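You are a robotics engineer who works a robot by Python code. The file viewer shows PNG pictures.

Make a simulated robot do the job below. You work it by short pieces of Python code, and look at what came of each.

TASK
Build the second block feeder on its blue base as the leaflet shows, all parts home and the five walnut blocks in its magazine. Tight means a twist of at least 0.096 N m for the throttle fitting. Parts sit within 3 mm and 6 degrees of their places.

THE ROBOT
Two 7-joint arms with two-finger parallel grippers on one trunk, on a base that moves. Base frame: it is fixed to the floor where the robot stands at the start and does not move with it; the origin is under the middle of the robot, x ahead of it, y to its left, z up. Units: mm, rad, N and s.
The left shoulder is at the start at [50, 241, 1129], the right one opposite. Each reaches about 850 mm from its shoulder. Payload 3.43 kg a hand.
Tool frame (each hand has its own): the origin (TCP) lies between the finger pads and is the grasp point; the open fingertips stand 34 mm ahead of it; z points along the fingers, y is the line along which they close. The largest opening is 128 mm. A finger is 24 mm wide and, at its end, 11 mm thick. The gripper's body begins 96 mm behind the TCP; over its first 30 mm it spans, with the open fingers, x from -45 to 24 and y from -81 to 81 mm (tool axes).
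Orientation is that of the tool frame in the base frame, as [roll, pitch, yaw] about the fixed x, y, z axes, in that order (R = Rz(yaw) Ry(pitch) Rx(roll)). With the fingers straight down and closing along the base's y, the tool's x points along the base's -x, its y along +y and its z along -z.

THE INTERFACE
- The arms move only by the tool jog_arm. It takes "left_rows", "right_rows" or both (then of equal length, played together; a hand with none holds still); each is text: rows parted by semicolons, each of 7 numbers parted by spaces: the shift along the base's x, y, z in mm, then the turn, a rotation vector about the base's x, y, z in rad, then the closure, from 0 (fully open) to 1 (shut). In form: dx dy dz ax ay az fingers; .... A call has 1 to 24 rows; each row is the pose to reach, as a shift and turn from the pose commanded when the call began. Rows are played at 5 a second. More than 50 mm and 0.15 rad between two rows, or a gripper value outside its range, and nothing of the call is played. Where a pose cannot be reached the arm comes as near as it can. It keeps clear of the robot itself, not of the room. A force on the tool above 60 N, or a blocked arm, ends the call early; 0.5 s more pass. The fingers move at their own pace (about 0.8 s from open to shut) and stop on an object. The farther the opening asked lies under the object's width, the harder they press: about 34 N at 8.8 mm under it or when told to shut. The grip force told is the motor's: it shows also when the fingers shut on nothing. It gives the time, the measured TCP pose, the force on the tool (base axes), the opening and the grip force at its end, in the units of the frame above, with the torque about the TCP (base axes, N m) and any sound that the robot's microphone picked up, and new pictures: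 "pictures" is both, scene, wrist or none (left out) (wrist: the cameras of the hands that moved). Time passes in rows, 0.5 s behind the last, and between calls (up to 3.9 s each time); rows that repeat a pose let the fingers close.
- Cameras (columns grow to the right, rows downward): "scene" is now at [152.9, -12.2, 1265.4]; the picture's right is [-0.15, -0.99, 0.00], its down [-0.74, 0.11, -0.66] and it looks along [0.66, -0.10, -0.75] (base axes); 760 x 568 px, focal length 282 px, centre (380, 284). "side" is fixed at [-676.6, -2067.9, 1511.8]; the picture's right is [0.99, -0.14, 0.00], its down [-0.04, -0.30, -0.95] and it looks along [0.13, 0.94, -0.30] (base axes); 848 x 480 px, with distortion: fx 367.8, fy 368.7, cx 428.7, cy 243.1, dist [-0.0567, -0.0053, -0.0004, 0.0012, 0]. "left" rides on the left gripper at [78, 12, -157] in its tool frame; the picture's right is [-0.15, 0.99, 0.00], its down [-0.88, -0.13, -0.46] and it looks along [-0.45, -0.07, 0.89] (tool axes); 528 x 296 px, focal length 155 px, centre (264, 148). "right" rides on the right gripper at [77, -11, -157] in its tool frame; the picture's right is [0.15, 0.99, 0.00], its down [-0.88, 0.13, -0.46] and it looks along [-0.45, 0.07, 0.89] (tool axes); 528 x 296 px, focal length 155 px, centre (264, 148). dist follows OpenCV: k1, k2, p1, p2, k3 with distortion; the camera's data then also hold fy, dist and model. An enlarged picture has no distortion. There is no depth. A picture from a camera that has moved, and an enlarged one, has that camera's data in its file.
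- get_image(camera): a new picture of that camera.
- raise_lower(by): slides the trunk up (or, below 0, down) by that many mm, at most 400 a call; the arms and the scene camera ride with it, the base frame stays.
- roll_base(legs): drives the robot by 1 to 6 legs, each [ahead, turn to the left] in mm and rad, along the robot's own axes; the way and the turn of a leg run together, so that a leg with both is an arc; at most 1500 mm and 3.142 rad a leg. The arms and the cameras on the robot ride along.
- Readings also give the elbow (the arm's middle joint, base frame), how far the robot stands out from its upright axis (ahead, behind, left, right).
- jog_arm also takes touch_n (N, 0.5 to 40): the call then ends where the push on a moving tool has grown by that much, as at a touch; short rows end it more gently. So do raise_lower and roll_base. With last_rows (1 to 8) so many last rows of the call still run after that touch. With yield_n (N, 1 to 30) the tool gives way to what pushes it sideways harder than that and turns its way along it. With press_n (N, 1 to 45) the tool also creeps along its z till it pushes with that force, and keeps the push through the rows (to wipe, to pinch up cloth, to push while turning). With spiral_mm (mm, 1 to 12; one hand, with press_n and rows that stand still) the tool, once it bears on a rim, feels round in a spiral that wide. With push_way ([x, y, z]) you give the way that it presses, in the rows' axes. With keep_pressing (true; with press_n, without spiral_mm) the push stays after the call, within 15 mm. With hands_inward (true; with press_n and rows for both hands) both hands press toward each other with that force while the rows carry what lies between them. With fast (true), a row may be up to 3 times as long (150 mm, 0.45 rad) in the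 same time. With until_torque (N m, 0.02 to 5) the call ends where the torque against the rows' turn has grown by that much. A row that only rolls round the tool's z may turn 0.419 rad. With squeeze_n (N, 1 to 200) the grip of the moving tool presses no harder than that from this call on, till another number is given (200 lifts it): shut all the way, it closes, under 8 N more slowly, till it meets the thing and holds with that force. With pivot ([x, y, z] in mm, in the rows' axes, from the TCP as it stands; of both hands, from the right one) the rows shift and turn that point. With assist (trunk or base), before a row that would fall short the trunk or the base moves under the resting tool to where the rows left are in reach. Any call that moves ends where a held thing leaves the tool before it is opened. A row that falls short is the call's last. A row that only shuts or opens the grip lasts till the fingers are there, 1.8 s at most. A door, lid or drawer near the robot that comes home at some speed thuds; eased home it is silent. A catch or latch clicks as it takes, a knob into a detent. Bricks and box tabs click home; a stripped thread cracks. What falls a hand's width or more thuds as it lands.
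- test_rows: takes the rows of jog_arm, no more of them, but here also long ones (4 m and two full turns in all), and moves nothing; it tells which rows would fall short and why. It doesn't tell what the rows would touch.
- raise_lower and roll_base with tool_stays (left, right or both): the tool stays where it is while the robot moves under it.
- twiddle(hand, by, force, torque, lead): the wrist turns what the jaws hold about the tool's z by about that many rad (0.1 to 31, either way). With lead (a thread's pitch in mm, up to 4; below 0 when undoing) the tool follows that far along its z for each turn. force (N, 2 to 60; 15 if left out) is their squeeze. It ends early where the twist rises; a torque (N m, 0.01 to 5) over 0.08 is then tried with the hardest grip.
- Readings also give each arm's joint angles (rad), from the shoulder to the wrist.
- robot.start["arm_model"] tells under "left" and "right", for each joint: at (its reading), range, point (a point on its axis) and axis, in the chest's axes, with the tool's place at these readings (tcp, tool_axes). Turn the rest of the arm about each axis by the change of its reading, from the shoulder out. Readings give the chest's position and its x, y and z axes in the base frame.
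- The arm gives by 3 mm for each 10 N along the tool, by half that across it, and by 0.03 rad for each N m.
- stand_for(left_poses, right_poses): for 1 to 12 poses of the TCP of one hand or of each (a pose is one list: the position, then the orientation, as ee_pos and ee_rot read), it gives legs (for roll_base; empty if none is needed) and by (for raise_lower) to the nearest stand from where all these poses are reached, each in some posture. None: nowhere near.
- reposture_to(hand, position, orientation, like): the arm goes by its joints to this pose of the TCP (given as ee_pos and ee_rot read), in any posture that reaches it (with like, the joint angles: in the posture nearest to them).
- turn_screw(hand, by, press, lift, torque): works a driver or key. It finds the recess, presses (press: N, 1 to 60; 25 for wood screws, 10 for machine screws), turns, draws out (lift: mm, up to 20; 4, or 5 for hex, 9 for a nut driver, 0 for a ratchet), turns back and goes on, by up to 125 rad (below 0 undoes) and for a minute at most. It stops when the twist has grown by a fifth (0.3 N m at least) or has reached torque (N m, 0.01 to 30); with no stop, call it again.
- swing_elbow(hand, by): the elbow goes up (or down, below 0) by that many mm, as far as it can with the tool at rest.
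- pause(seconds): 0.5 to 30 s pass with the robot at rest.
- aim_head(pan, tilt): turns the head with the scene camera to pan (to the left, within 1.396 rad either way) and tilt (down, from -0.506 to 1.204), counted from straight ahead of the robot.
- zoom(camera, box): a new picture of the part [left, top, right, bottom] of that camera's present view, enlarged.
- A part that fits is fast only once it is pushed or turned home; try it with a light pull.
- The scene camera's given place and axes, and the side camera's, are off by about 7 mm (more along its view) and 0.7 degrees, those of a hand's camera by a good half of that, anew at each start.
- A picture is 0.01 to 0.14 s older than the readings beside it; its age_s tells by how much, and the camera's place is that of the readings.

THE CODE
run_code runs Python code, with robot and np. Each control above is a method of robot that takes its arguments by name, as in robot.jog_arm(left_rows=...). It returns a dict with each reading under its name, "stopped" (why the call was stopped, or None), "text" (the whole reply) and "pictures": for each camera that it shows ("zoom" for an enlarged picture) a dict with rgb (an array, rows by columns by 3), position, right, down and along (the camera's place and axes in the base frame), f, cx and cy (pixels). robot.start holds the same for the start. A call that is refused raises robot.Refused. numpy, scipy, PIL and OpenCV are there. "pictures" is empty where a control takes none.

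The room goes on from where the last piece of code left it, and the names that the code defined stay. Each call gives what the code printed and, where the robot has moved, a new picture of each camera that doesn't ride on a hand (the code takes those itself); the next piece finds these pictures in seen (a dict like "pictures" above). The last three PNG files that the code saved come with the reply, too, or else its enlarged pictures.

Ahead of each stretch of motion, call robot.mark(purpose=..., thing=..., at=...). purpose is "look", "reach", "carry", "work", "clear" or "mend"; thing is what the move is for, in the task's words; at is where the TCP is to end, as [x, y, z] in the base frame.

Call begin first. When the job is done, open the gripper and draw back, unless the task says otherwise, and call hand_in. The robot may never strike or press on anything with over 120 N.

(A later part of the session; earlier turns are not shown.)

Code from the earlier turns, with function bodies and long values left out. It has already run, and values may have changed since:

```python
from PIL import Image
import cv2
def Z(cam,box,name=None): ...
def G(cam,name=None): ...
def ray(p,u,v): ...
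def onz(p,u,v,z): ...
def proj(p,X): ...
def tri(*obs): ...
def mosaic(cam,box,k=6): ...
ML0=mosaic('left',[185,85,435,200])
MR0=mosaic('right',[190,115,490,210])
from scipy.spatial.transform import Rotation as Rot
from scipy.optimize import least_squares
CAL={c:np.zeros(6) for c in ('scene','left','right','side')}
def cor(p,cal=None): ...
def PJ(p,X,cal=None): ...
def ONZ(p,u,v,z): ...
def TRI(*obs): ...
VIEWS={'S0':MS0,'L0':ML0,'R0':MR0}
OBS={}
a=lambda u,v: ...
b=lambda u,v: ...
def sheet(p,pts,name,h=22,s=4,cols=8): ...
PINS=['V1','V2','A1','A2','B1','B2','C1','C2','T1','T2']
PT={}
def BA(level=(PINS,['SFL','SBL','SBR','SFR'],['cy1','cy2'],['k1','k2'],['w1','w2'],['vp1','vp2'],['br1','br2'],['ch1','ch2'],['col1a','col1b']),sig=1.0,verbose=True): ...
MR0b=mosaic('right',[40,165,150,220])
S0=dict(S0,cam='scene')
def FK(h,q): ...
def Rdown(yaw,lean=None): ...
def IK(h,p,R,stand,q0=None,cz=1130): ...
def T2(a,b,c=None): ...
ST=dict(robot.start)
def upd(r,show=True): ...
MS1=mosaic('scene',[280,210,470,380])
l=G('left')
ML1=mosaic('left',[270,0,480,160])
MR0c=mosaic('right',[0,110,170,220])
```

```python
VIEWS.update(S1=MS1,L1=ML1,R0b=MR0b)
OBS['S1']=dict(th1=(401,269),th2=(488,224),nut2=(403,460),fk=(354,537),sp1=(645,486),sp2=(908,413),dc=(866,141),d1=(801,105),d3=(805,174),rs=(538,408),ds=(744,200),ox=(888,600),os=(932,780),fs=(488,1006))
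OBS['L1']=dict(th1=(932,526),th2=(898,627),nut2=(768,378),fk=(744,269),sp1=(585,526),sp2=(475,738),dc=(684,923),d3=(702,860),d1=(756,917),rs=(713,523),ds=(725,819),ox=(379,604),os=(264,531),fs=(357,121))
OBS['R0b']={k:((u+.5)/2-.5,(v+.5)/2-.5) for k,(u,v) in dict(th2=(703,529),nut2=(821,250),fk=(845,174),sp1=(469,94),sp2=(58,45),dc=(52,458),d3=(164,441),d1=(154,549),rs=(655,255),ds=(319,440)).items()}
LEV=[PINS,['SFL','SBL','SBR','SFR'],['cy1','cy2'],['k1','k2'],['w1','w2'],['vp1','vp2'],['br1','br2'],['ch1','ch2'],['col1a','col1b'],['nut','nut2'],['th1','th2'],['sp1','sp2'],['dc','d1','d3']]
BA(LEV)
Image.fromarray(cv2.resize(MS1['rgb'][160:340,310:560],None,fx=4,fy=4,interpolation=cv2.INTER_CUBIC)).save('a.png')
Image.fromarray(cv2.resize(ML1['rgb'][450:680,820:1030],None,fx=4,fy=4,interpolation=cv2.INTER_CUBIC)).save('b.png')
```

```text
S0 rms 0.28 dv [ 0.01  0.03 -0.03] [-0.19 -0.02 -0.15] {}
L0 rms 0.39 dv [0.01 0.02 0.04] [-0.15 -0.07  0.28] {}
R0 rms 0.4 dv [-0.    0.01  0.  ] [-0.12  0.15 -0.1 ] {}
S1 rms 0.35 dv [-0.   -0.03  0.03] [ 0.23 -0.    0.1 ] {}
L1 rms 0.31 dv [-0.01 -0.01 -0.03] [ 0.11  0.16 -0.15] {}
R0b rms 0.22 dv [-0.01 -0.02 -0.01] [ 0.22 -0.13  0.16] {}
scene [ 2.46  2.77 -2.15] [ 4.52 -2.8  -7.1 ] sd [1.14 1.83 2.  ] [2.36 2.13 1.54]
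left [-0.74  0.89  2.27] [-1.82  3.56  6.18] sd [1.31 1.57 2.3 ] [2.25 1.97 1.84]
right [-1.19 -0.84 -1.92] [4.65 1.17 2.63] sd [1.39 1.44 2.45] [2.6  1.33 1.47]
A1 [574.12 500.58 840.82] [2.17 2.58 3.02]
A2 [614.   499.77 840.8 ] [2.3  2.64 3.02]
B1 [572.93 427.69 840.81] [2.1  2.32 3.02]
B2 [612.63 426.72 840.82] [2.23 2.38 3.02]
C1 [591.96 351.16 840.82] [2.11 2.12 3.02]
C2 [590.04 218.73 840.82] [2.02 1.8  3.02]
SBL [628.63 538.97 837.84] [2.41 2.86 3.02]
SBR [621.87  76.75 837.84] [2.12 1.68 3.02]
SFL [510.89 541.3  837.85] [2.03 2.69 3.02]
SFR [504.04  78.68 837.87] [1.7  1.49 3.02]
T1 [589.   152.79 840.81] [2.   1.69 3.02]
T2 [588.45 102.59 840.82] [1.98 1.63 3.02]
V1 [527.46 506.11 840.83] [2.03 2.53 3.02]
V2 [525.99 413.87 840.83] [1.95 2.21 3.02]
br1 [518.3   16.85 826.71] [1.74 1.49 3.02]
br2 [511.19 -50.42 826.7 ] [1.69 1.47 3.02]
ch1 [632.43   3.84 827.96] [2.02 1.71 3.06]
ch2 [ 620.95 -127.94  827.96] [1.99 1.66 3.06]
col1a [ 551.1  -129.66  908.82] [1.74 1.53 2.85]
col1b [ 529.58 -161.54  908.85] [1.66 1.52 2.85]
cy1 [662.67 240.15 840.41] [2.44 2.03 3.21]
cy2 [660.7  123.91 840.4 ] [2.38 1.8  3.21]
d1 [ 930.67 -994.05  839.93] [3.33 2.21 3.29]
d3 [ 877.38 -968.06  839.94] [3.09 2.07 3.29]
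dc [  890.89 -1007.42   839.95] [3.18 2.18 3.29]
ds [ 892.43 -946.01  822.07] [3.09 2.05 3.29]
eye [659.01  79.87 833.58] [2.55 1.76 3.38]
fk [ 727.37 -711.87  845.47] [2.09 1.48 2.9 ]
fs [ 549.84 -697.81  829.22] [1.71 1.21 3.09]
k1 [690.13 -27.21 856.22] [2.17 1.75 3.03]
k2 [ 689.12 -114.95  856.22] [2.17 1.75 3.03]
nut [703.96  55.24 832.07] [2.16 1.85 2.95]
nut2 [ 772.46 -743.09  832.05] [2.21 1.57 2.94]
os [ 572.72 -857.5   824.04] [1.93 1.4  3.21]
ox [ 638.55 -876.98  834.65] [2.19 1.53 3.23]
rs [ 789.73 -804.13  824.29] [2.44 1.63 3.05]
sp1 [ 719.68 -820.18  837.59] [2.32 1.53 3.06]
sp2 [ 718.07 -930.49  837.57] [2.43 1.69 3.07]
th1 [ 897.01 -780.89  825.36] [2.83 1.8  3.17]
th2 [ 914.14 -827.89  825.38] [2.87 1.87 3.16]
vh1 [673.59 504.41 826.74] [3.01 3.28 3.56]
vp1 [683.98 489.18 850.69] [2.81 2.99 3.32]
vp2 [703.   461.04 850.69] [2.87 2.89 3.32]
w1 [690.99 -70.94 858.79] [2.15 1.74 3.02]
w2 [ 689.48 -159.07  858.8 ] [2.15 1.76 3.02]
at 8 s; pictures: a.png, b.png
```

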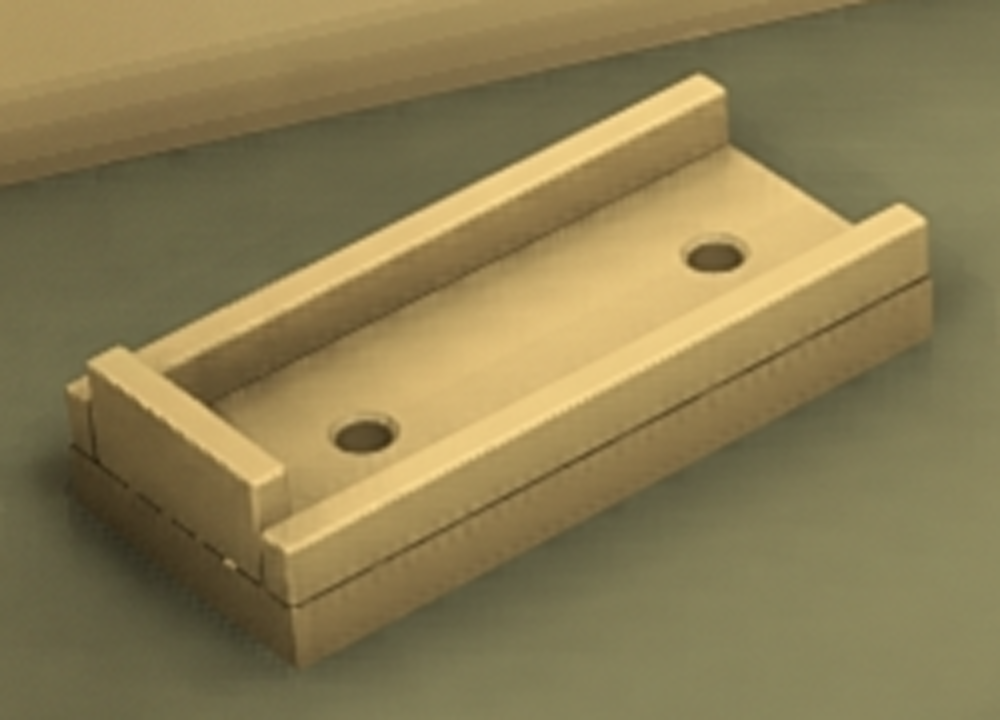

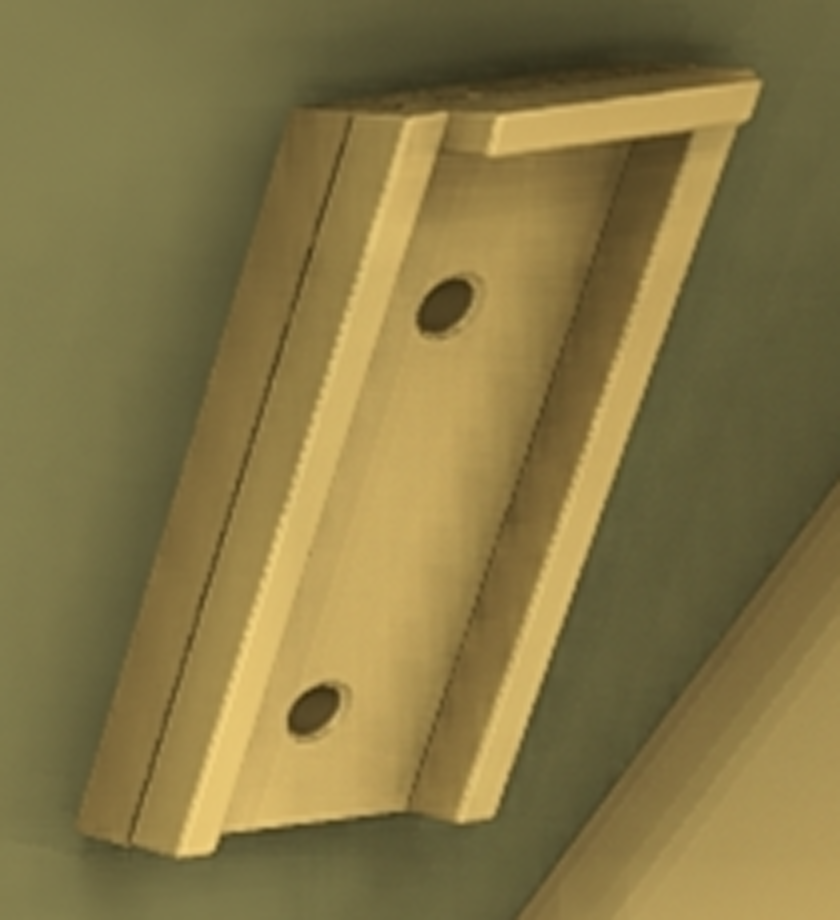

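```python
def c4(u,v,u0,v0,s=4): return (u0+(u+.5)/s-.5,v0+(v+.5)/s-.5)
prs=dict(nl_bot=((300,669),(294,108)),nl_seam=((294,605),(352,114)),nl_top=((287,552),(404,118)),nr_top=((927,220),(180,856)),nr_seam=((930,279),(132,846)),nr_bot=((932,338),(78,830)),
 nr_in=((899,203),(217,852)),fr_in=((725,90),(458,822)),fr_out=((701,73),(496,817)),fr_floor=((727,143),(408,809)),stop_no=((251,487),(495,116)),stop_ni=((285,469),(490,154)),stop_fo=((87,363),(761,80)))
TP={}
for n,(p,q) in prs.items():
    X,e=TRI((MS1,*c4(*p,310,160)),(ML1,*c4(*q,820,450)));TP[n]=X;print(n,X,e)
TZ=819
print('wall',ONZ(MS1,300,208,TZ),ONZ(MS1,700,124,TZ),ONZ(ML1,1127,420,TZ),ONZ(ML1,900,738,TZ))
print('leaf corner',TRI((MS1,327,512),(ML1,781,294)),'foot',ONZ(ML1,1127,407,TZ))
S1=dict(seen['scene'],cam='scene');L1f=dict(l,cam='left')
print(ONZ(S1,303,153,1070),ONZ(S0,613,78,1070),TRI((S1,303,153),(S0,613,78)))
u=(TP['nl_top']-TP['nr_top']);u[2]=0;print(np.linalg.norm(u));u/=np.linalg.norm(u);print(u,np.arctan2(-u[0],u[1]))
w=np.array([u[1],-u[0],0])
for n in TP: print(n,(TP[n]-PT['th1'])@u,(TP[n]-PT['th1'])@w)
```

```text
nl_bot [ 870.7  -764.55  816.92] [0.1, 0.1]
nl_seam [ 870.43 -764.7   825.58] [0.3, 0.3]
nl_top [ 870.57 -764.66  832.5 ] [0.4, 0.4]
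nr_top [ 901.86 -848.78  832.8 ] [0.0, 0.0]
nr_seam [ 903.44 -849.35  823.79] [0.3, 0.3]
nr_bot [ 902.71 -849.22  816.01] [0.2, 0.2]
nr_in [ 906.71 -847.25  832.37] [0.0, 0.0]
fr_in [ 935.34 -836.74  832.24] [0.1, 0.1]
fr_out [ 939.13 -835.11  832.71] [0.0, 0.0]
fr_floor [ 935.58 -836.72  824.8 ] [0.1, 0.1]
stop_no [ 876.11 -762.84  837.72] [0.4, 0.4]
stop_ni [ 877.5  -766.84  838.27] [0.1, 0.1]
stop_fo [ 903.51 -752.59  838.26] [0.2, 0.2]
wall [ 967.6  -753.37  819.  ] [ 963.33 -956.45  819.  ] [ 962.46 -717.83  819.  ] [ 962.69 -881.25  819.  ]
leaf corner (array([ 765.13, -710.39,  822.69]), [0.4, 0.4]) foot [ 958.09 -713.12  819.  ]
[ 953.56 -721.88 1070.  ] [ 967.18 -760.54 1070.  ] (array([ 919.45, -717.11, 1081.1 ]), [0.3, 0.3])
89.75348621378215
[-0.35  0.94  0.  ] 0.3560391532176082
nl_bot 24.492615614704945 -18.962422981437516
nl_seam 24.439326847136428 -19.26812501348892
nl_top 24.433414404923344 -19.121068915394517
nr_top -65.32007180885883 -19.121068915394524
nr_seam -66.40767215113831 -17.83992993729654
nr_bot -66.0254338271272 -18.470934690071527
nr_in -65.57504641796861 -14.03673740779118
fr_in -65.7009210997874 16.459366856983998
fr_out -65.49472760357459 20.579874202310084
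fr_floor -65.76996929225871 16.69637922415394
stop_no 24.208033322150186 -13.297419513383884
stop_ni 19.973764399190074 -13.386547922126477
stop_fo 24.25825189937511 15.955906787801545
at 8 s; pictures: none, as the robot has not moved
```

```python
def pose(h,st=None):
    st=st or ST
    return np.array(st[h+'_ee_pos'],float),Rot.from_euler('xyz',st[h+'_ee_rot']).as_matrix()
def draw(p,segs,name=None,crop=None,s=1,pts=None,gam=1.0):
    im=p['rgb'];u0=v0=0
    if crop is not None:
        u0,v0,u1,v1=[int(x) for x in crop];u0=max(u0,0);v0=max(v0,0);im=im[v0:v1,u0:u1]
    im=cv2.resize(im,None,fx=s,fy=s,interpolation=cv2.INTER_CUBIC)
    if gam!=1: im=(255*(im/255.)**gam).astype(np.uint8)
    f=lambda X:tuple(np.round(((PJ(p,X)-[u0,v0]+.5)*s-.5)*16).astype(int).tolist())
    for sg in segs:
        cv2.line(im,f(sg[0]),f(sg[1]),sg[2] if len(sg)>2 else (255,0,255),1,cv2.LINE_AA,4)
    for X in (pts if pts is not None else []): cv2.circle(im,f(X),40,(0,255,0),1,cv2.LINE_AA,4)
    if name: Image.fromarray(im).save(name)
    return im
def fingers(P,R,wd):
    S=[]
    for sg in (-1,1):
        c=lambda x,y,z:P+R@np.array([x,sg*(wd/2+y),z])
        S+=[(c(-12,0,34),c(12,0,34)),(c(12,0,34),c(12,0,-10)),(c(-12,0,34),c(-12,0,-10)),(c(12,0,34),c(12,11,34))]
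    return S
P,R=pose('left',robot.start);draw(ML0,fingers(P,R,128.3),'a.png',(60,150,960,480),1.6,gam=.7)
P,R=pose('right',robot.start);draw(MR0,fingers(P,R,128.1),'b.png',(0,0,900,330),1.6,gam=.7)
P,R=pose('left',robot.start);P2,R2=pose('right',robot.start)
draw(S0,fingers(P,R,128.3)+fingers(P2,R2,128.1),'c.png',(120,90,680,250),2.6,gam=.7)
```

```text
at 8 s; pictures: a.png, b.png, c.png
```

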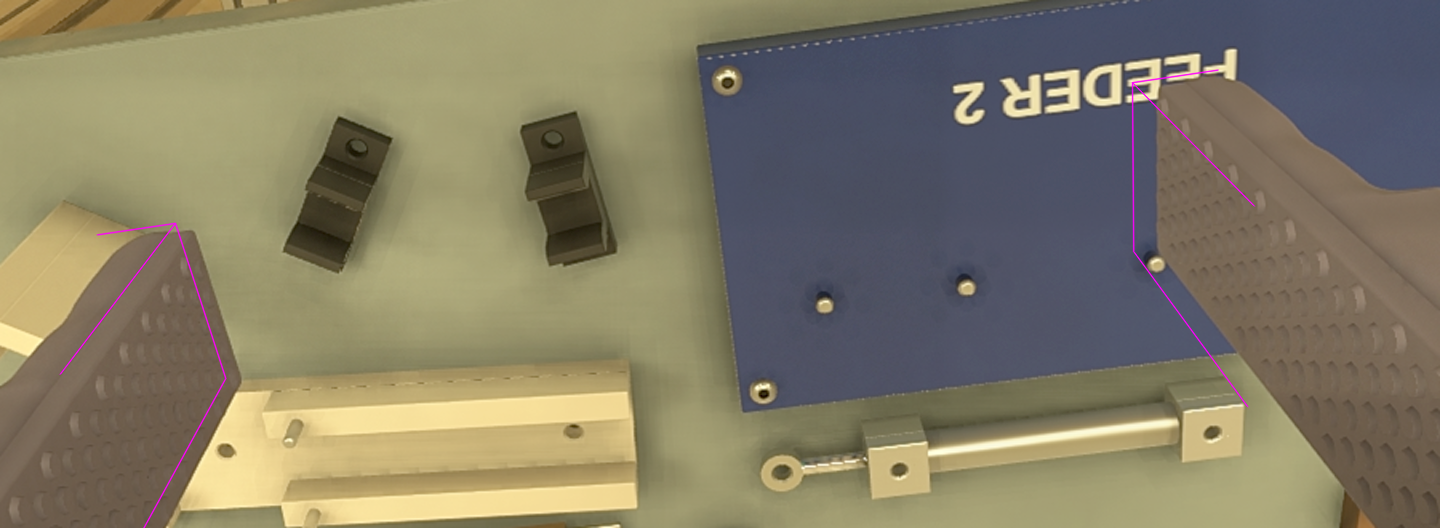

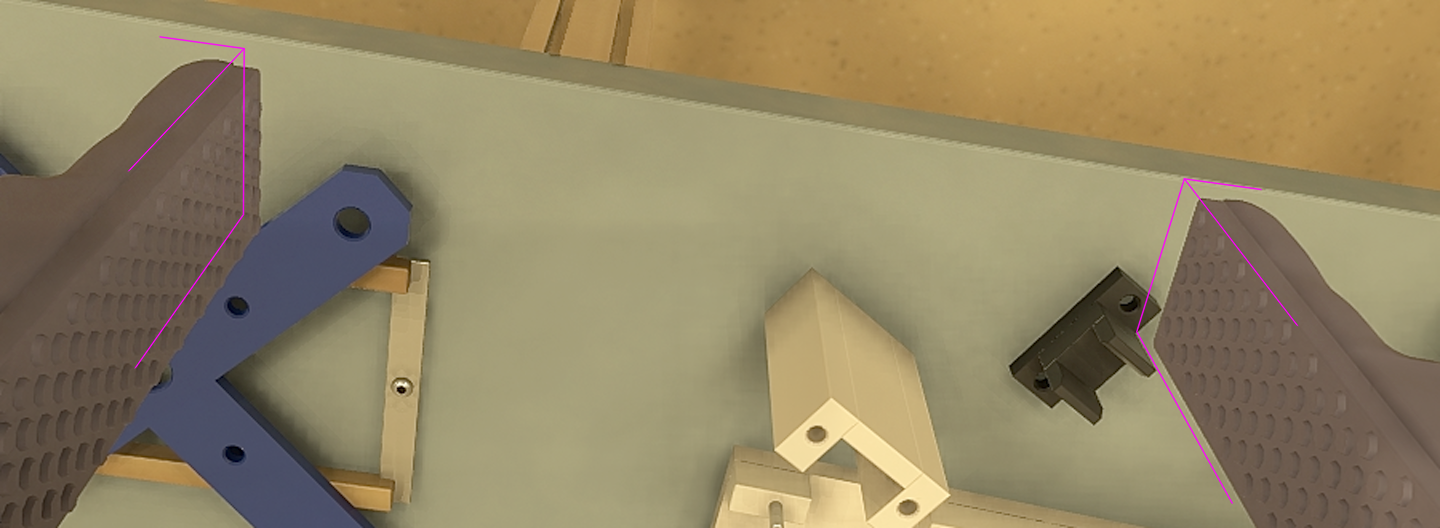

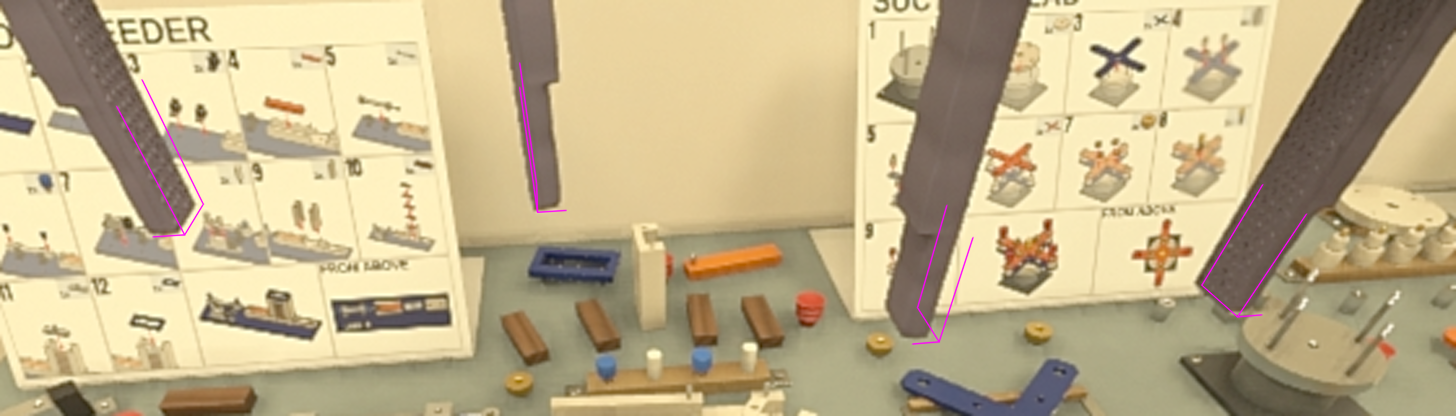

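```python
F1=mosaic('scene',[480,160,606,254]);F2=mosaic('scene',[633,220,760,314])
P,R=pose('left');a=draw(F1,fingers(P,R,128.3),None,(200,150,520,400),2,gam=.7);b=draw(F2,fingers(P,R,128.3),None,(400,150,720,400),2,gam=.7)
Image.fromarray(np.hstack([a,b])).save('a.png')
a=sheet(ML0,dict(pp=(783.6,202.3),mp=(783.6,304.2),pm=(181,294.8),mm=(210.4,389.2)),None,h=30,s=5,cols=4)
b=sheet(MR0,dict(pp=(749.8,124.8),mp=(721.7,215.4),pm=(162.3,43.6),mm=(163,142)),None,h=30,s=5,cols=4)
Image.fromarray(np.vstack([a,b])).save('b.png')
```

```text
at 8 s; pictures: a.png, b.png
```

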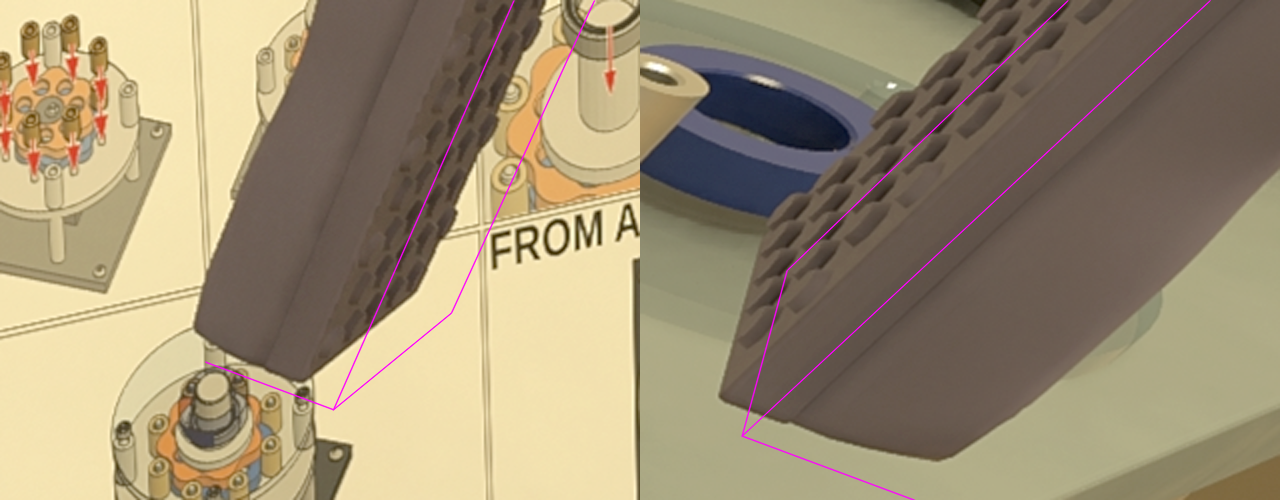

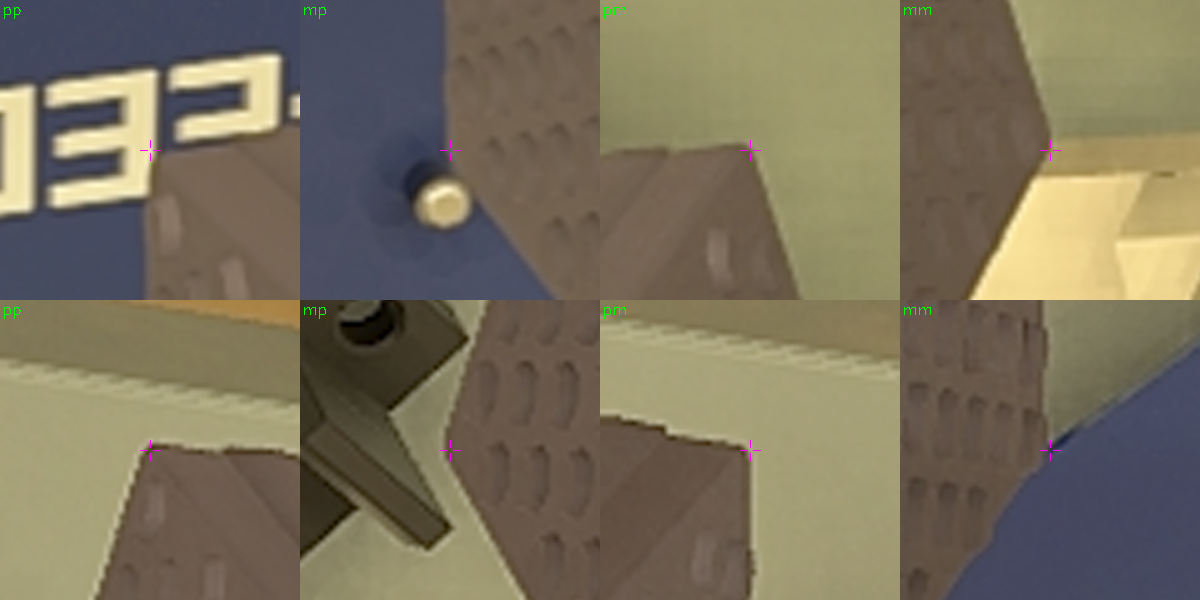

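```python
FOBS=[]  # (view, P,R,width, sx,sy,(u,v))
P,R=pose('left',robot.start)
for (sx,sy),uv in {(1,1):(783.6,202.5),(-1,1):(783,302.5),(1,-1):(181,293.8),(-1,-1):(211,387.5)}.items(): FOBS.append((ML0,P,R,128.3,sx,sy,uv))
P,R=pose('right',robot.start)
for (sx,sy),uv in {(1,1):(749,123.5),(-1,1):(720.5,215),(1,-1):(162.5,43.6),(-1,-1):(162.8,137.5)}.items(): FOBS.append((MR0,P,R,128.1,sx,sy,uv))
P,R=pose('left')
FOBS+=[(F1,P,R,128.3,1,1,(352.8,340)),(F1,P,R,128.3,-1,1,(408,295.8)),(F2,P,R,128.3,1,-1,(439,349.5)),(F2,P,R,128.3,-1,-1,(462,264))]
ZK={}   # known heights: name -> (z,sd)
FG=np.array([11.3,0.3,34.])
def BA(level,sig=1.0,verbose=False,use=None):
    cams=['scene','left','right']
    vs=[v for v in OBS if use is None or v in use]
    names=sorted({n for v in vs for n in OBS[v] if sum(n in OBS[w] for w in vs)>1})
    X0=np.array([TRI(*[(VIEWS[v],*OBS[v][n]) for v in vs if n in OBS[v]])[0] for n in names]);ix={n:i for i,n in enumerate(names)}
    pri={'scene':np.array([4,4,7,.008,.008,.008]),'left':np.array([2.3,2.3,4,.0045,.0045,.0045])};pri['right']=pri['left']
    o=21+6*len(vs)
    VD={v:([n for n in OBS[v] if n in ix]) for v in vs}
    def res(x,rep=False):
        cal={c:x[6*i:6*i+6] for i,c in enumerate(cams)};fg=x[18:21];dv=x[21:o].reshape(-1,6);X=x[o:].reshape(-1,3);r=[]
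        for j,v in enumerate(vs):
            ns=VD[v]
            if not ns: continue
            c=VIEWS[v]['cam']
            e=np.atleast_2d(PJ(VIEWS[v],X[[ix[n] for n in ns]],{c:cal[c]+dv[j]}))-np.array([OBS[v][n] for n in ns])
            if rep: print(v,'rms',e.std().round(2),'dv',dv[j,:3],dv[j,3:]*1000,{n:k.round(1).tolist() for n,k in zip(ns,e) if np.abs(k).max()>2})
            r.append(e.ravel()/sig)
        fe=np.array([PJ(p,P+R@np.array([sx*fg[0],sy*(wd/2+fg[1]),fg[2]]),cal)-uv for p,P,R,wd,sx,sy,uv in FOBS])
        if rep: print('fingers',fg,fe.round(1).tolist())
        r.append(fe.ravel()/1.5);r.append((fg-[11.5,.3,34])/[1,1,.5])
        r.append((dv/np.array([.2,.2,.2,.0007,.0007,.0007])).ravel())
        for c in cams:r.append(cal[c]/pri[c])
        for g in level:
            z=np.array([X[ix[n],2] for n in g if n in ix])
            if len(z)>1:r.append((z-z.mean())/.2)
        for n,(z,s) in ZK.items():
            if n in ix:r.append([(X[ix[n],2]-z)/s])
        return np.concatenate(r)
    s=least_squares(res,np.concatenate([CAL[c] for c in cams]+[FG,np.zeros(6*len(vs)),X0.ravel()]),x_scale='jac',loss='soft_l1',f_scale=2,max_nfev=25)
    for i,c in enumerate(cams):CAL[c]=s.x[6*i:6*i+6]
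    FG[:]=s.x[18:21]
    PT.update(zip(names,s.x[o:].reshape(-1,3)))
    sd=np.sqrt(np.diag(np.linalg.pinv(s.jac.T@s.jac)))
    res(s.x,True)
    for i,c in enumerate(cams):print(c,CAL[c][:3],CAL[c][3:]*1000,'sd',sd[6*i:6*i+3],sd[6*i+3:6*i+6]*1000)
    for n in names:
        if verbose is True or (verbose and n in verbose):print(n,PT[n],sd[o:].reshape(-1,3)[ix[n]])
LEV[10]=['th1','th2','ch1','ch2']
BA(LEV,verbose=PINS+['th1','th2','ch1','ch2','fk'])
for n,(p,q) in prs.items():
    X,e=TRI((MS1,*c4(*p,310,160)),(ML1,*c4(*q,820,450)));TP[n]=X;print(n,X,e)
```

```text
S0 rms 0.28 dv [ 0.01  0.   -0.04] [-0.06 -0.   -0.22] {}
L0 rms 0.42 dv [-0.   -0.02  0.01] [-0.05 -0.08 -0.03] {}
R0 rms 0.38 dv [0.   0.03 0.04] [-0.21 -0.06  0.31] {}
S1 rms 0.32 dv [ 0.03  0.01 -0.01] [0.04 0.26 0.03] {}
L1 rms 0.31 dv [ 0.02 -0.01 -0.02] [ 0.05  0.28 -0.07] {}
R0b rms 0.23 dv [0.   0.01 0.01] [0.12 0.12 0.05] {}
fingers [11.45  0.18 33.92] [[-0.5, 0.7], [0.3, 1.8], [-0.1, -0.6], [-0.2, -1.6], [0.6, -0.8], [0.3, -1.8], [-0.1, -0.7], [-1.1, 3.7], [-0.5, 0.2], [0.9, -1.2], [0.4, -2.3], [-1.0, 4.9]]
scene [ 4.82  5.06 -1.34] [ 7.38 -2.15 -4.48] sd [0.61 0.63 0.63] [1.56 1.42 0.98]
left [-3.61  0.47  3.12] [-2.72  3.47  8.91] sd [0.4  0.47 0.69] [1.77 1.64 1.18]
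right [-3.2  -3.26 -2.42] [ 2.76 -0.13  4.36] sd [0.3  0.52 0.71] [1.83 1.08 0.97]
A1 [574.95 497.53 840.63] [1.17 1.62 1.2 ]
A2 [614.91 496.73 840.61] [1.26 1.67 1.2 ]
B1 [573.56 424.62 840.61] [1.12 1.4  1.19]
B2 [613.31 423.64 840.64] [1.21 1.44 1.19]
C1 [592.39 348.08 840.63] [1.12 1.21 1.19]
C2 [590.1  215.68 840.64] [1.06 0.9  1.19]
T1 [588.87 149.78 840.61] [1.08 0.77 1.19]
T2 [588.17  99.62 840.62] [1.06 0.7  1.19]
V1 [528.25 503.03 840.65] [1.09 1.6  1.2 ]
V2 [526.52 410.79 840.65] [1.02 1.32 1.19]
ch1 [632.46   0.94 826.99] [1.01 0.74 1.13]
ch2 [ 620.74 -130.94  826.99] [0.95 0.61 1.12]
fk [ 724.56 -714.11  846.5 ] [0.99 0.78 1.04]
th1 [ 893.3  -783.31  826.97] [1.49 0.96 1.14]
th2 [ 910.36 -830.1   826.97] [1.51 0.99 1.13]
nl_bot [ 866.98 -766.86  818.74] [0.3, 0.3]
nl_seam [ 866.69 -767.02  827.36] [0.5, 0.5]
nl_top [ 866.81 -766.97  834.24] [0.6, 0.6]
nr_top [ 898.01 -850.82  834.41] [0.2, 0.2]
nr_seam [ 899.61 -851.4   825.43] [0.1, 0.1]
nr_bot [ 898.9  -851.26  817.69] [0.0, 0.0]
nr_in [ 902.84 -849.31  834.  ] [0.2, 0.2]
fr_in [ 931.31 -838.9   833.98] [0.3, 0.3]
fr_out [ 935.08 -837.29  834.47] [0.2, 0.2]
fr_floor [ 931.57 -838.89  826.58] [0.3, 0.3]
stop_no [ 872.31 -765.17  839.45] [0.6, 0.6]
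stop_ni [ 873.71 -769.16  839.99] [0.3, 0.3]
stop_fo [ 899.58 -755.04  840.08] [0.4, 0.4]
at 8 s; pictures: none, as the robot has not moved
```

```python
from scipy.spatial.transform import Slerp
from scipy.interpolate import PchipInterpolator
TZ=819.3
GR={'left':0.,'right':0.}
def clo(w): return float(np.clip(1-w/128.2,0,1))
def plan(h,wps,v=45,wv=.14,n=None,ease=True,start=None):
    """wps: list of (pos,R or None,closure or None); smooth path -> list of (pos,R,c)"""
    P0,R0=start or pose(h);Ps=[P0];Rs=[R0];Cs=[GR[h]]
    for w in wps:
        Ps.append(np.array(w[0],float) if w[0] is not None else Ps[-1]);Rs.append(w[1] if len(w)>1 and w[1] is not None else Rs[-1]);Cs.append(w[2] if len(w)>2 and w[2] is not None else Cs[-1])
    T=[0]
    for i in range(1,len(Ps)):
        T.append(T[-1]+max(np.linalg.norm(Ps[i]-Ps[i-1])/v,Rot.from_matrix(Rs[i]@Rs[i-1].T).magnitude()/wv,abs(Cs[i]-Cs[i-1])/.3,.02))
    T=np.array(T);fp=PchipInterpolator(T,np.array(Ps));sl=Slerp(T,Rot.from_matrix(Rs))
    N=n or max(1,int(np.ceil(T[-1]+(1.2 if ease else 0))))
    while True:
        wgt=np.ones(N)
        if ease and N>=3: wgt[0]=.6;wgt[-1]=.35;wgt[-2]=.75
        t=np.minimum(np.cumsum(wgt)/wgt.sum()*T[-1],T[-1])
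        out=[(fp(x),sl(x).as_matrix(),float(np.interp(x,T,Cs))) for x in t]
        al=[(P0,R0)]+out
        if all(np.linalg.norm(b[0]-a[0])<49.5 and Rot.from_matrix(b[1]@a[1].T).magnitude()<.148 for a,b in zip(al,al[1:])): return out
        N+=1
def rows(h,pl):
    P0,R0=pose(h)
    return '; '.join(' '.join(['%.2f'%x for x in p-P0]+['%.4f'%x for x in Rot.from_matrix(R@R0.T).as_rotvec()]+['%.3f'%c]) for p,R,c in pl)
def brief(r,h):
    P,R=pose(h)
    print(f"t={r['clock']} {h} pos {P} rot {r[h+'_ee_rot']} F {r[h+'_contact_force']} T {r[h+'_torque']} w {r[h+'_width']} g {r[h+'_grip_force']} q {r[h+'_joint angles']} elbow {r[h+'_elbow']} chest {r['chest position']} stopped: {r['stopped']}")
    keys=('clock','left_','right_','trunk travel','robot x','stands out','chest ','head pan')
    ex=[l for l in r['text'].split('\n') if not l.startswith(keys)]
    if ex: print('   >>',' | '.join(ex))
def play(pls,**kw):
    N=max(len(p) for p in pls.values());pls={h:p+[p[-1]]*(N-len(p)) for h,p in pls.items()}
    k=int(np.ceil(N/24));cuts=np.linspace(0,N,k+1).round().astype(int)
    for a,b in zip(cuts,cuts[1:]):
        r=upd(robot.jog_arm(**{h+'_rows':rows(h,p[a:b]) for h,p in pls.items()},**kw),False)
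        for h,p in pls.items(): GR[h]=p[b-1][2]
        if r['stopped']: break
    for h,p in pls.items():
        brief(r,h);P,R=pose(h);print('   err',P-p[-1][0],Rot.from_matrix(R@p[-1][1].T).as_rotvec()*1000,'rows',N)
    return r
def go(h,wps,v=45,wv=.14,hold=0,ease=True,**kw):
    pl=plan(h,wps,v,wv,ease=ease);return play({h:pl+[pl[-1]]*hold},**kw)
def test(h,wps):
    pl=plan(h,wps);print(len(pl),'rows');
    if len(pl)>24: pl=[pl[i] for i in np.linspace(0,len(pl)-1,24).round().astype(int)]
    print(robot.test_rows(**{h+'_rows':rows(h,pl)})['text'])
def uw(yaw): return np.array([-np.sin(yaw),np.cos(yaw),0]),np.array([np.cos(yaw),np.sin(yaw),0])
def Rl(yaw,lean=0):
    # lean>0: the hand's top leans toward its camera side
    u,w=uw(yaw);return Rdown(yaw,-lean*u)
UZ=np.array([0,0,1.])
ty=0.353;u,w=uw(ty);tc=PT['th1']-20.5*u;tc[2]=TZ
Rt=Rl(ty,.26);print(Rt,tc)
tip=tc-4*w+UZ*5.3;Pt=tip-34*Rt[:,2];print(Pt)
wp=[([760,-850,1040],Rl(.1,.2),clo(112)),(Pt-70*Rt[:,2],Rt,clo(108))]
test('left',wp+[(Pt,)])
```

```text
[[-0.91 -0.35  0.24]
 [-0.33  0.94  0.09]
 [-0.26  0.   -0.97]] [ 900.39 -802.55  819.3 ]
[ 888.43 -806.95  857.46]
16 rows
every row is in reach
at 8 s; pictures: scene, side
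```

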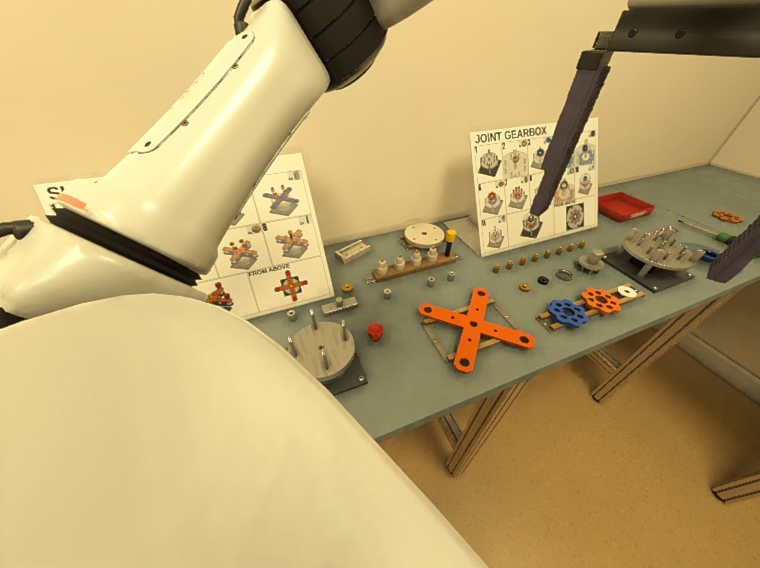

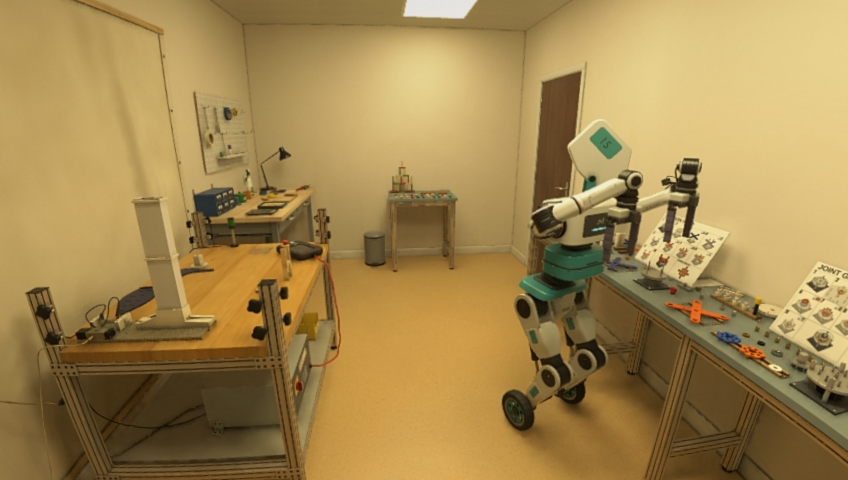

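```python
r=go('left',wp)
ML2=mosaic('left',[170,60,360,200]);P,R=pose('left')
draw(ML2,fingers(P,R,ST['left_width']),'a.png',pts=[PT['th1'],PT['th2']]+list(TP.values()))
l=G('left');Image.fromarray(l['rgb']).resize((1056,592),Image.LANCZOS).save('b.png')
p=Z('side',[640,170,770,320],'c.png')
```

```text
t=11.3 left pos [ 870.9 -814.2  925.8] rot [3.14, 0.26, -2.787] F [-0.3, -0.1, 0.2] T [0.02, -0.02, 0.02] w 107.9 g 0.1 q [1.991, 1.047, -2.129, 1.349, -1.581, 1.496, -1.335] elbow [752.8, -545.7, 1188.2] chest [209.8, -531.7, 1129.3] stopped: None
   >> left joints allow a turn about the tool's z of: [1.571, -4.363]
   err [-0.65 -1.02  0.7 ] [1.44 0.53 2.  ] rows 15
at 11 s; pictures: scene, side, a.png, b.png, c.png
```

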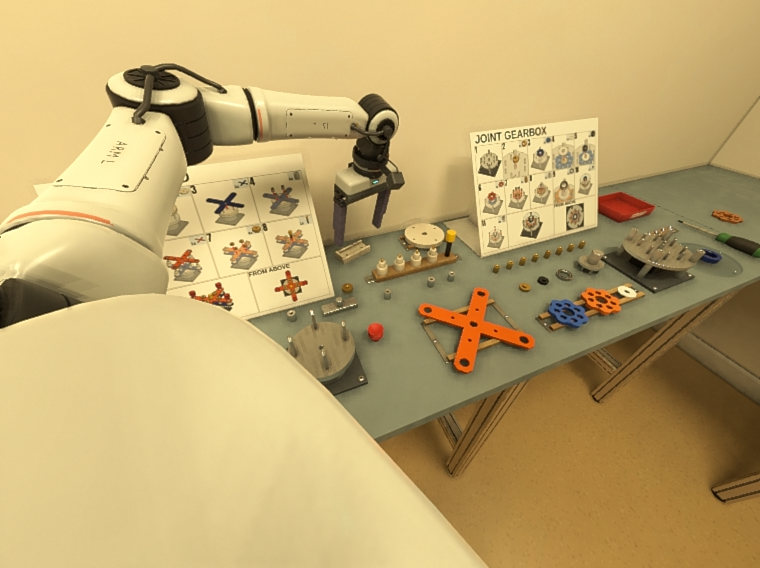

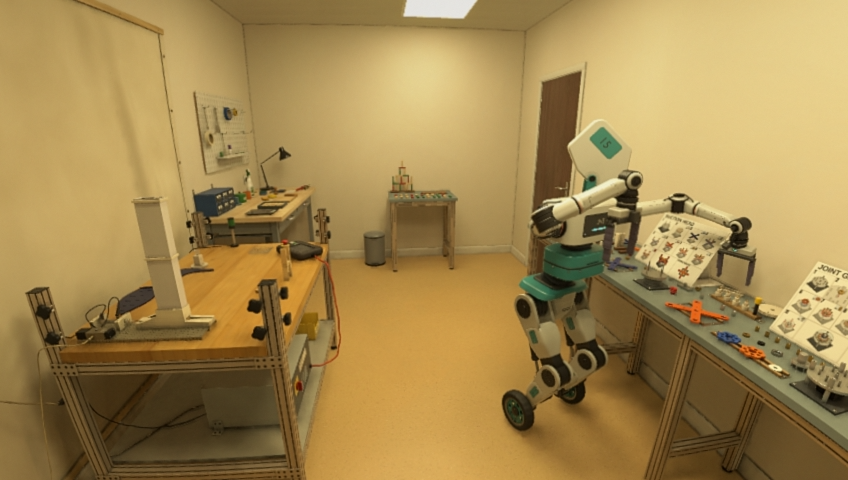

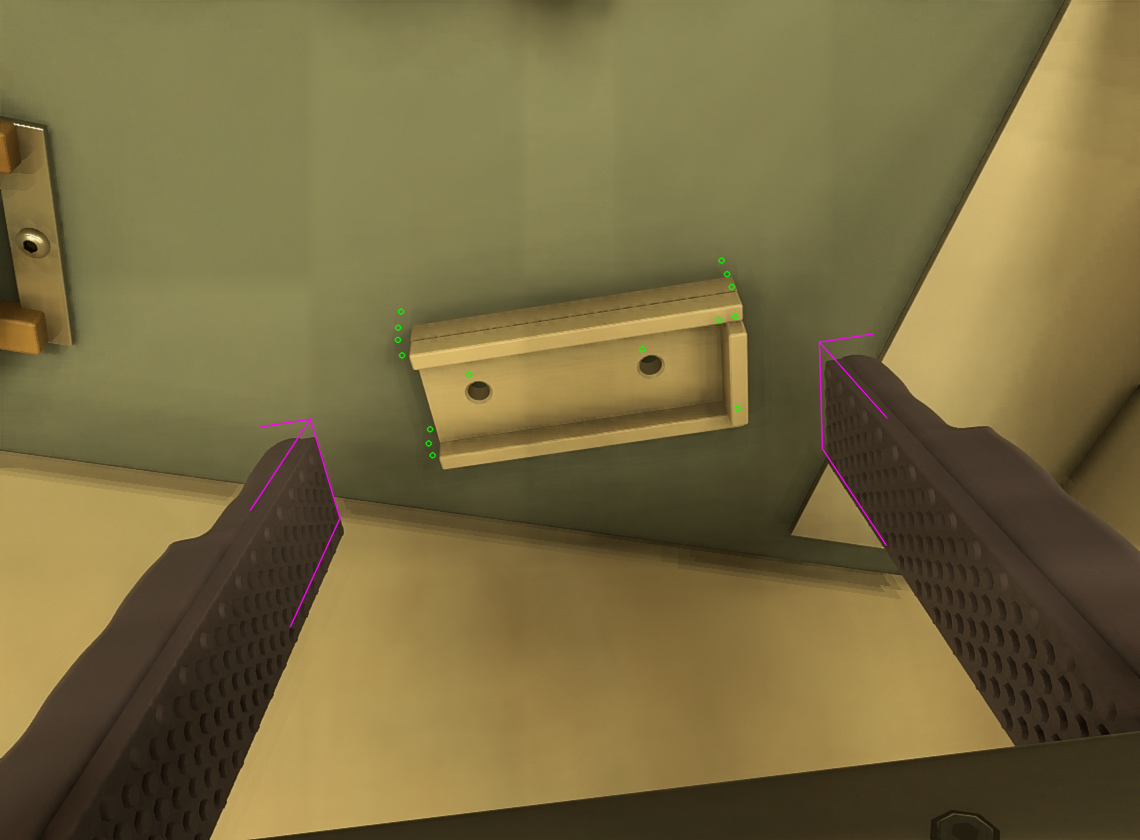

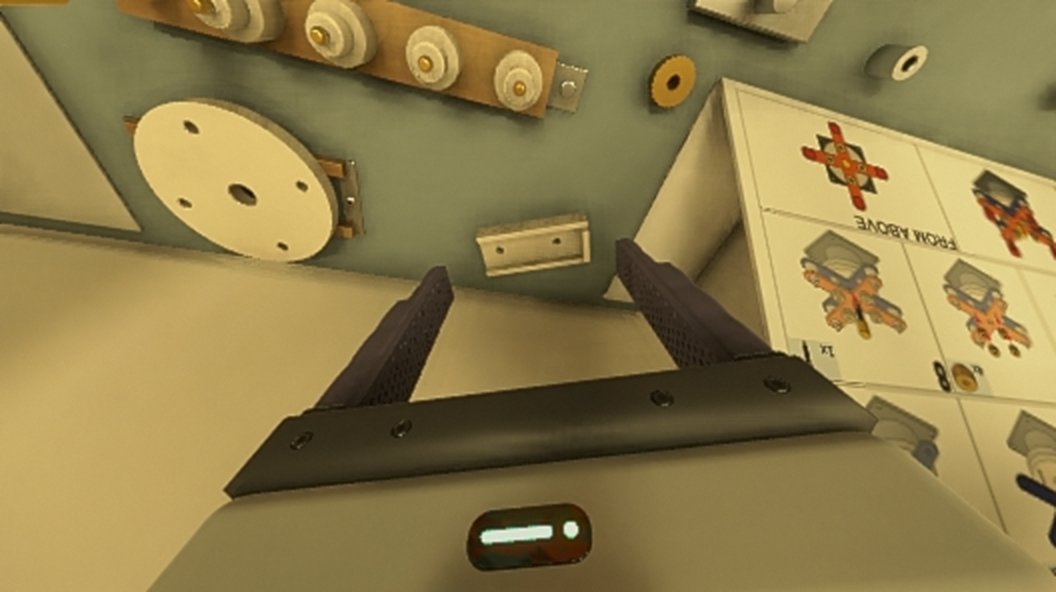

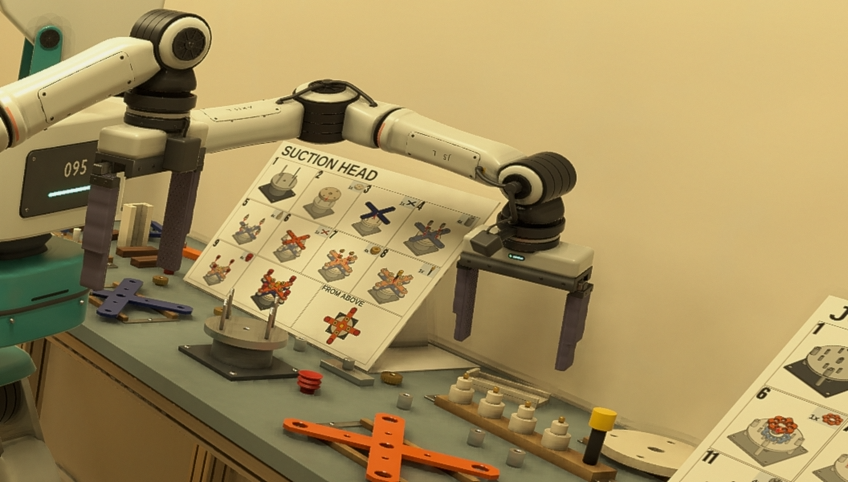

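```python
def camtool(p,P,R):
    return R.T@(p['position']-P),R.T@p['right'],R.T@p['along']
np.set_printoptions(precision=4)
print(camtool(ML0,*pose('left',robot.start)));print(camtool(ML2,*pose('left')));print(ML2['f'],ML2['cx'],ML2['cy'],ML0['cx'],ML0['cy'])
print(camtool(ML1,np.array([428.2,-913.4,1163.4]),Rot.from_euler('xyz',[3.141,0,1.946]).as_matrix()))
for b in ([170,60,258,109.33],[272,150.67,360,200]):
    z=robot.zoom(camera='left',box=b)['pictures']['zoom'];print({a:b for a,b in z.items() if a!='rgb'})
np.set_printoptions(precision=2)
print(CAL)
print(PJ(ML2,P+R@np.array([11.45,54.1,34])),PJ(ML0,pose('left',robot.start)[0]+pose('left',robot.start)[1]@np.array([11.45,54.1,34]))+np.array([15,25])*6)
```

```text
(array([  78.3243,   12.2949, -155.6145]), array([-0.1467,  0.9891,  0.0006]), array([-0.4516, -0.0676,  0.8896]))
(array([  74.9731,   12.6761, -155.6875]), array([-0.1467,  0.9892, -0.0006]), array([-0.4526, -0.0666,  0.8892]))
930.0 564.0 528.0 474.0 378.0
(array([  77.69  ,   12.9582, -156.4923]), array([-0.1463,  0.9892,  0.0013]), array([-0.4517, -0.068 ,  0.8896]))
{'position': array([ 761.1, -841.6, 1057. ]), 'right': array([-0.211 ,  0.9767,  0.0398]), 'down': array([0.7325, 0.131 , 0.668 ]), 'along': array([ 0.6472,  0.1701, -0.7431]), 'f': 930.2, 'cx': 564.0, 'cy': 528.1, 'age_s': 0.037}
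{'position': array([ 761.1, -841.6, 1057. ]), 'right': array([-0.211 ,  0.9767,  0.0398]), 'down': array([0.7325, 0.131 , 0.668 ]), 'along': array([ 0.6472,  0.1701, -0.7431]), 'f': 930.2, 'cx': -48.0, 'cy': -16.1, 'age_s': 0.037}
{'scene': array([ 4.82,  5.06, -1.34,  0.01, -0.  , -0.  ]), 'left': array([-3.61,  0.47,  3.12, -0.  ,  0.  ,  0.01]), 'right': array([-3.2 , -3.26, -2.42,  0.  , -0.  ,  0.  ]), 'side': array([0., 0., 0., 0., 0., 0.])}
[819.72 344.11] [823.27 360.51]
at 11 s; pictures: 129_zoom.png, 130_zoom.png
```

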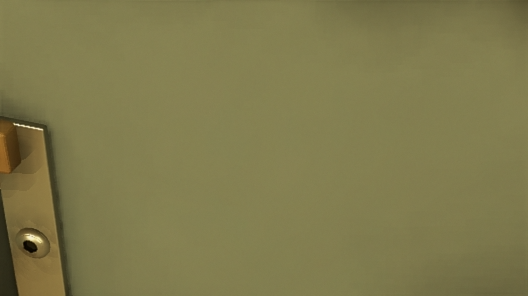

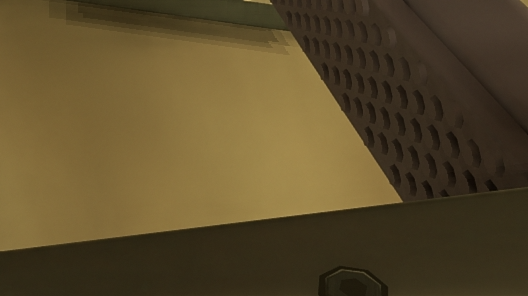

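```python
g=robot.get_image(camera='left');print(g.keys(),g['text'],g['pictures']['left']['position'])
r=robot.pause(seconds=0.5);print(r['text'])
g=robot.get_image(camera='left');print(g['pictures']['left']['position'],camtool(g['pictures']['left'],*pose('left',r)))
g=robot.get_image(camera='right');print(g['pictures']['right']['position'],camtool(g['pictures']['right'],*pose('right',r)),camtool(MR0,*pose('right',robot.start)))
```

```text
dict_keys(['stopped', 'text', 'taken', 'pictures']) taken [ 761.1 -841.6 1057. ]
clock: 11.8
left_ee_pos: [870.8, -814.3, 926.0]
left_ee_rot: [3.14, 0.26, -2.787]
left_contact_force: [-0.3, 0.0, -0.2]
left_mean force: [-0.25, -0.14, -0.31]
left_torque: [-0.03, 0.04, 0.0]
left_width: 107.9
left_grip_force: 0.0
left_joint angles: [1.991, 1.047, -2.129, 1.349, -1.581, 1.496, -1.335]
left_elbow: [752.8, -545.7, 1188.2]
right_ee_pos: [150.8, -969.5, 1125.8]
right_ee_rot: [3.14, 0.001, 1.943]
right_contact_force: [-0.2, -0.5, 0.1]
right_mean force: [0.3, 0.11, -0.14]
right_torque: [-0.02, 0.02, 0.03]
right_width: 128.1
right_grip_force: 0.1
right_joint angles: [1.986, 0.803, -1.323, 1.806, -1.124, 2.011, -1.997]
right_elbow: [-117.0, -938.2, 1225.3]
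trunk travel left (down, up): [-300.0, 101.0]
robot x, y, heading: [209.5, -534.9, -1.199]
stands out: [576.0, 280.0, 567.0, 518.0]
chest position: [209.8, -531.7, 1129.3]
chest axes: [[0.3653, -0.9309, 0.0], [0.9309, 0.3653, 0.0], [0.0, 0.0, 1.0]]
head pan, tilt: [0.799, 0.75]
[ 760.9 -841.6 1057.2] (array([  75.03,   12.8 , -155.7 ]), array([-0.15,  0.99,  0.  ]), array([-0.45, -0.07,  0.89]))
[ 112.8 -901.3 1282.9] (array([  77.19,  -10.35, -157.19]), array([0.15, 0.99, 0.  ]), array([-0.45,  0.07,  0.89])) (array([  76.34,  -10.61, -155.72]), array([ 0.15,  0.99, -0.  ]), array([-0.45,  0.07,  0.89]))
at 12 s; pictures: scene, side
```

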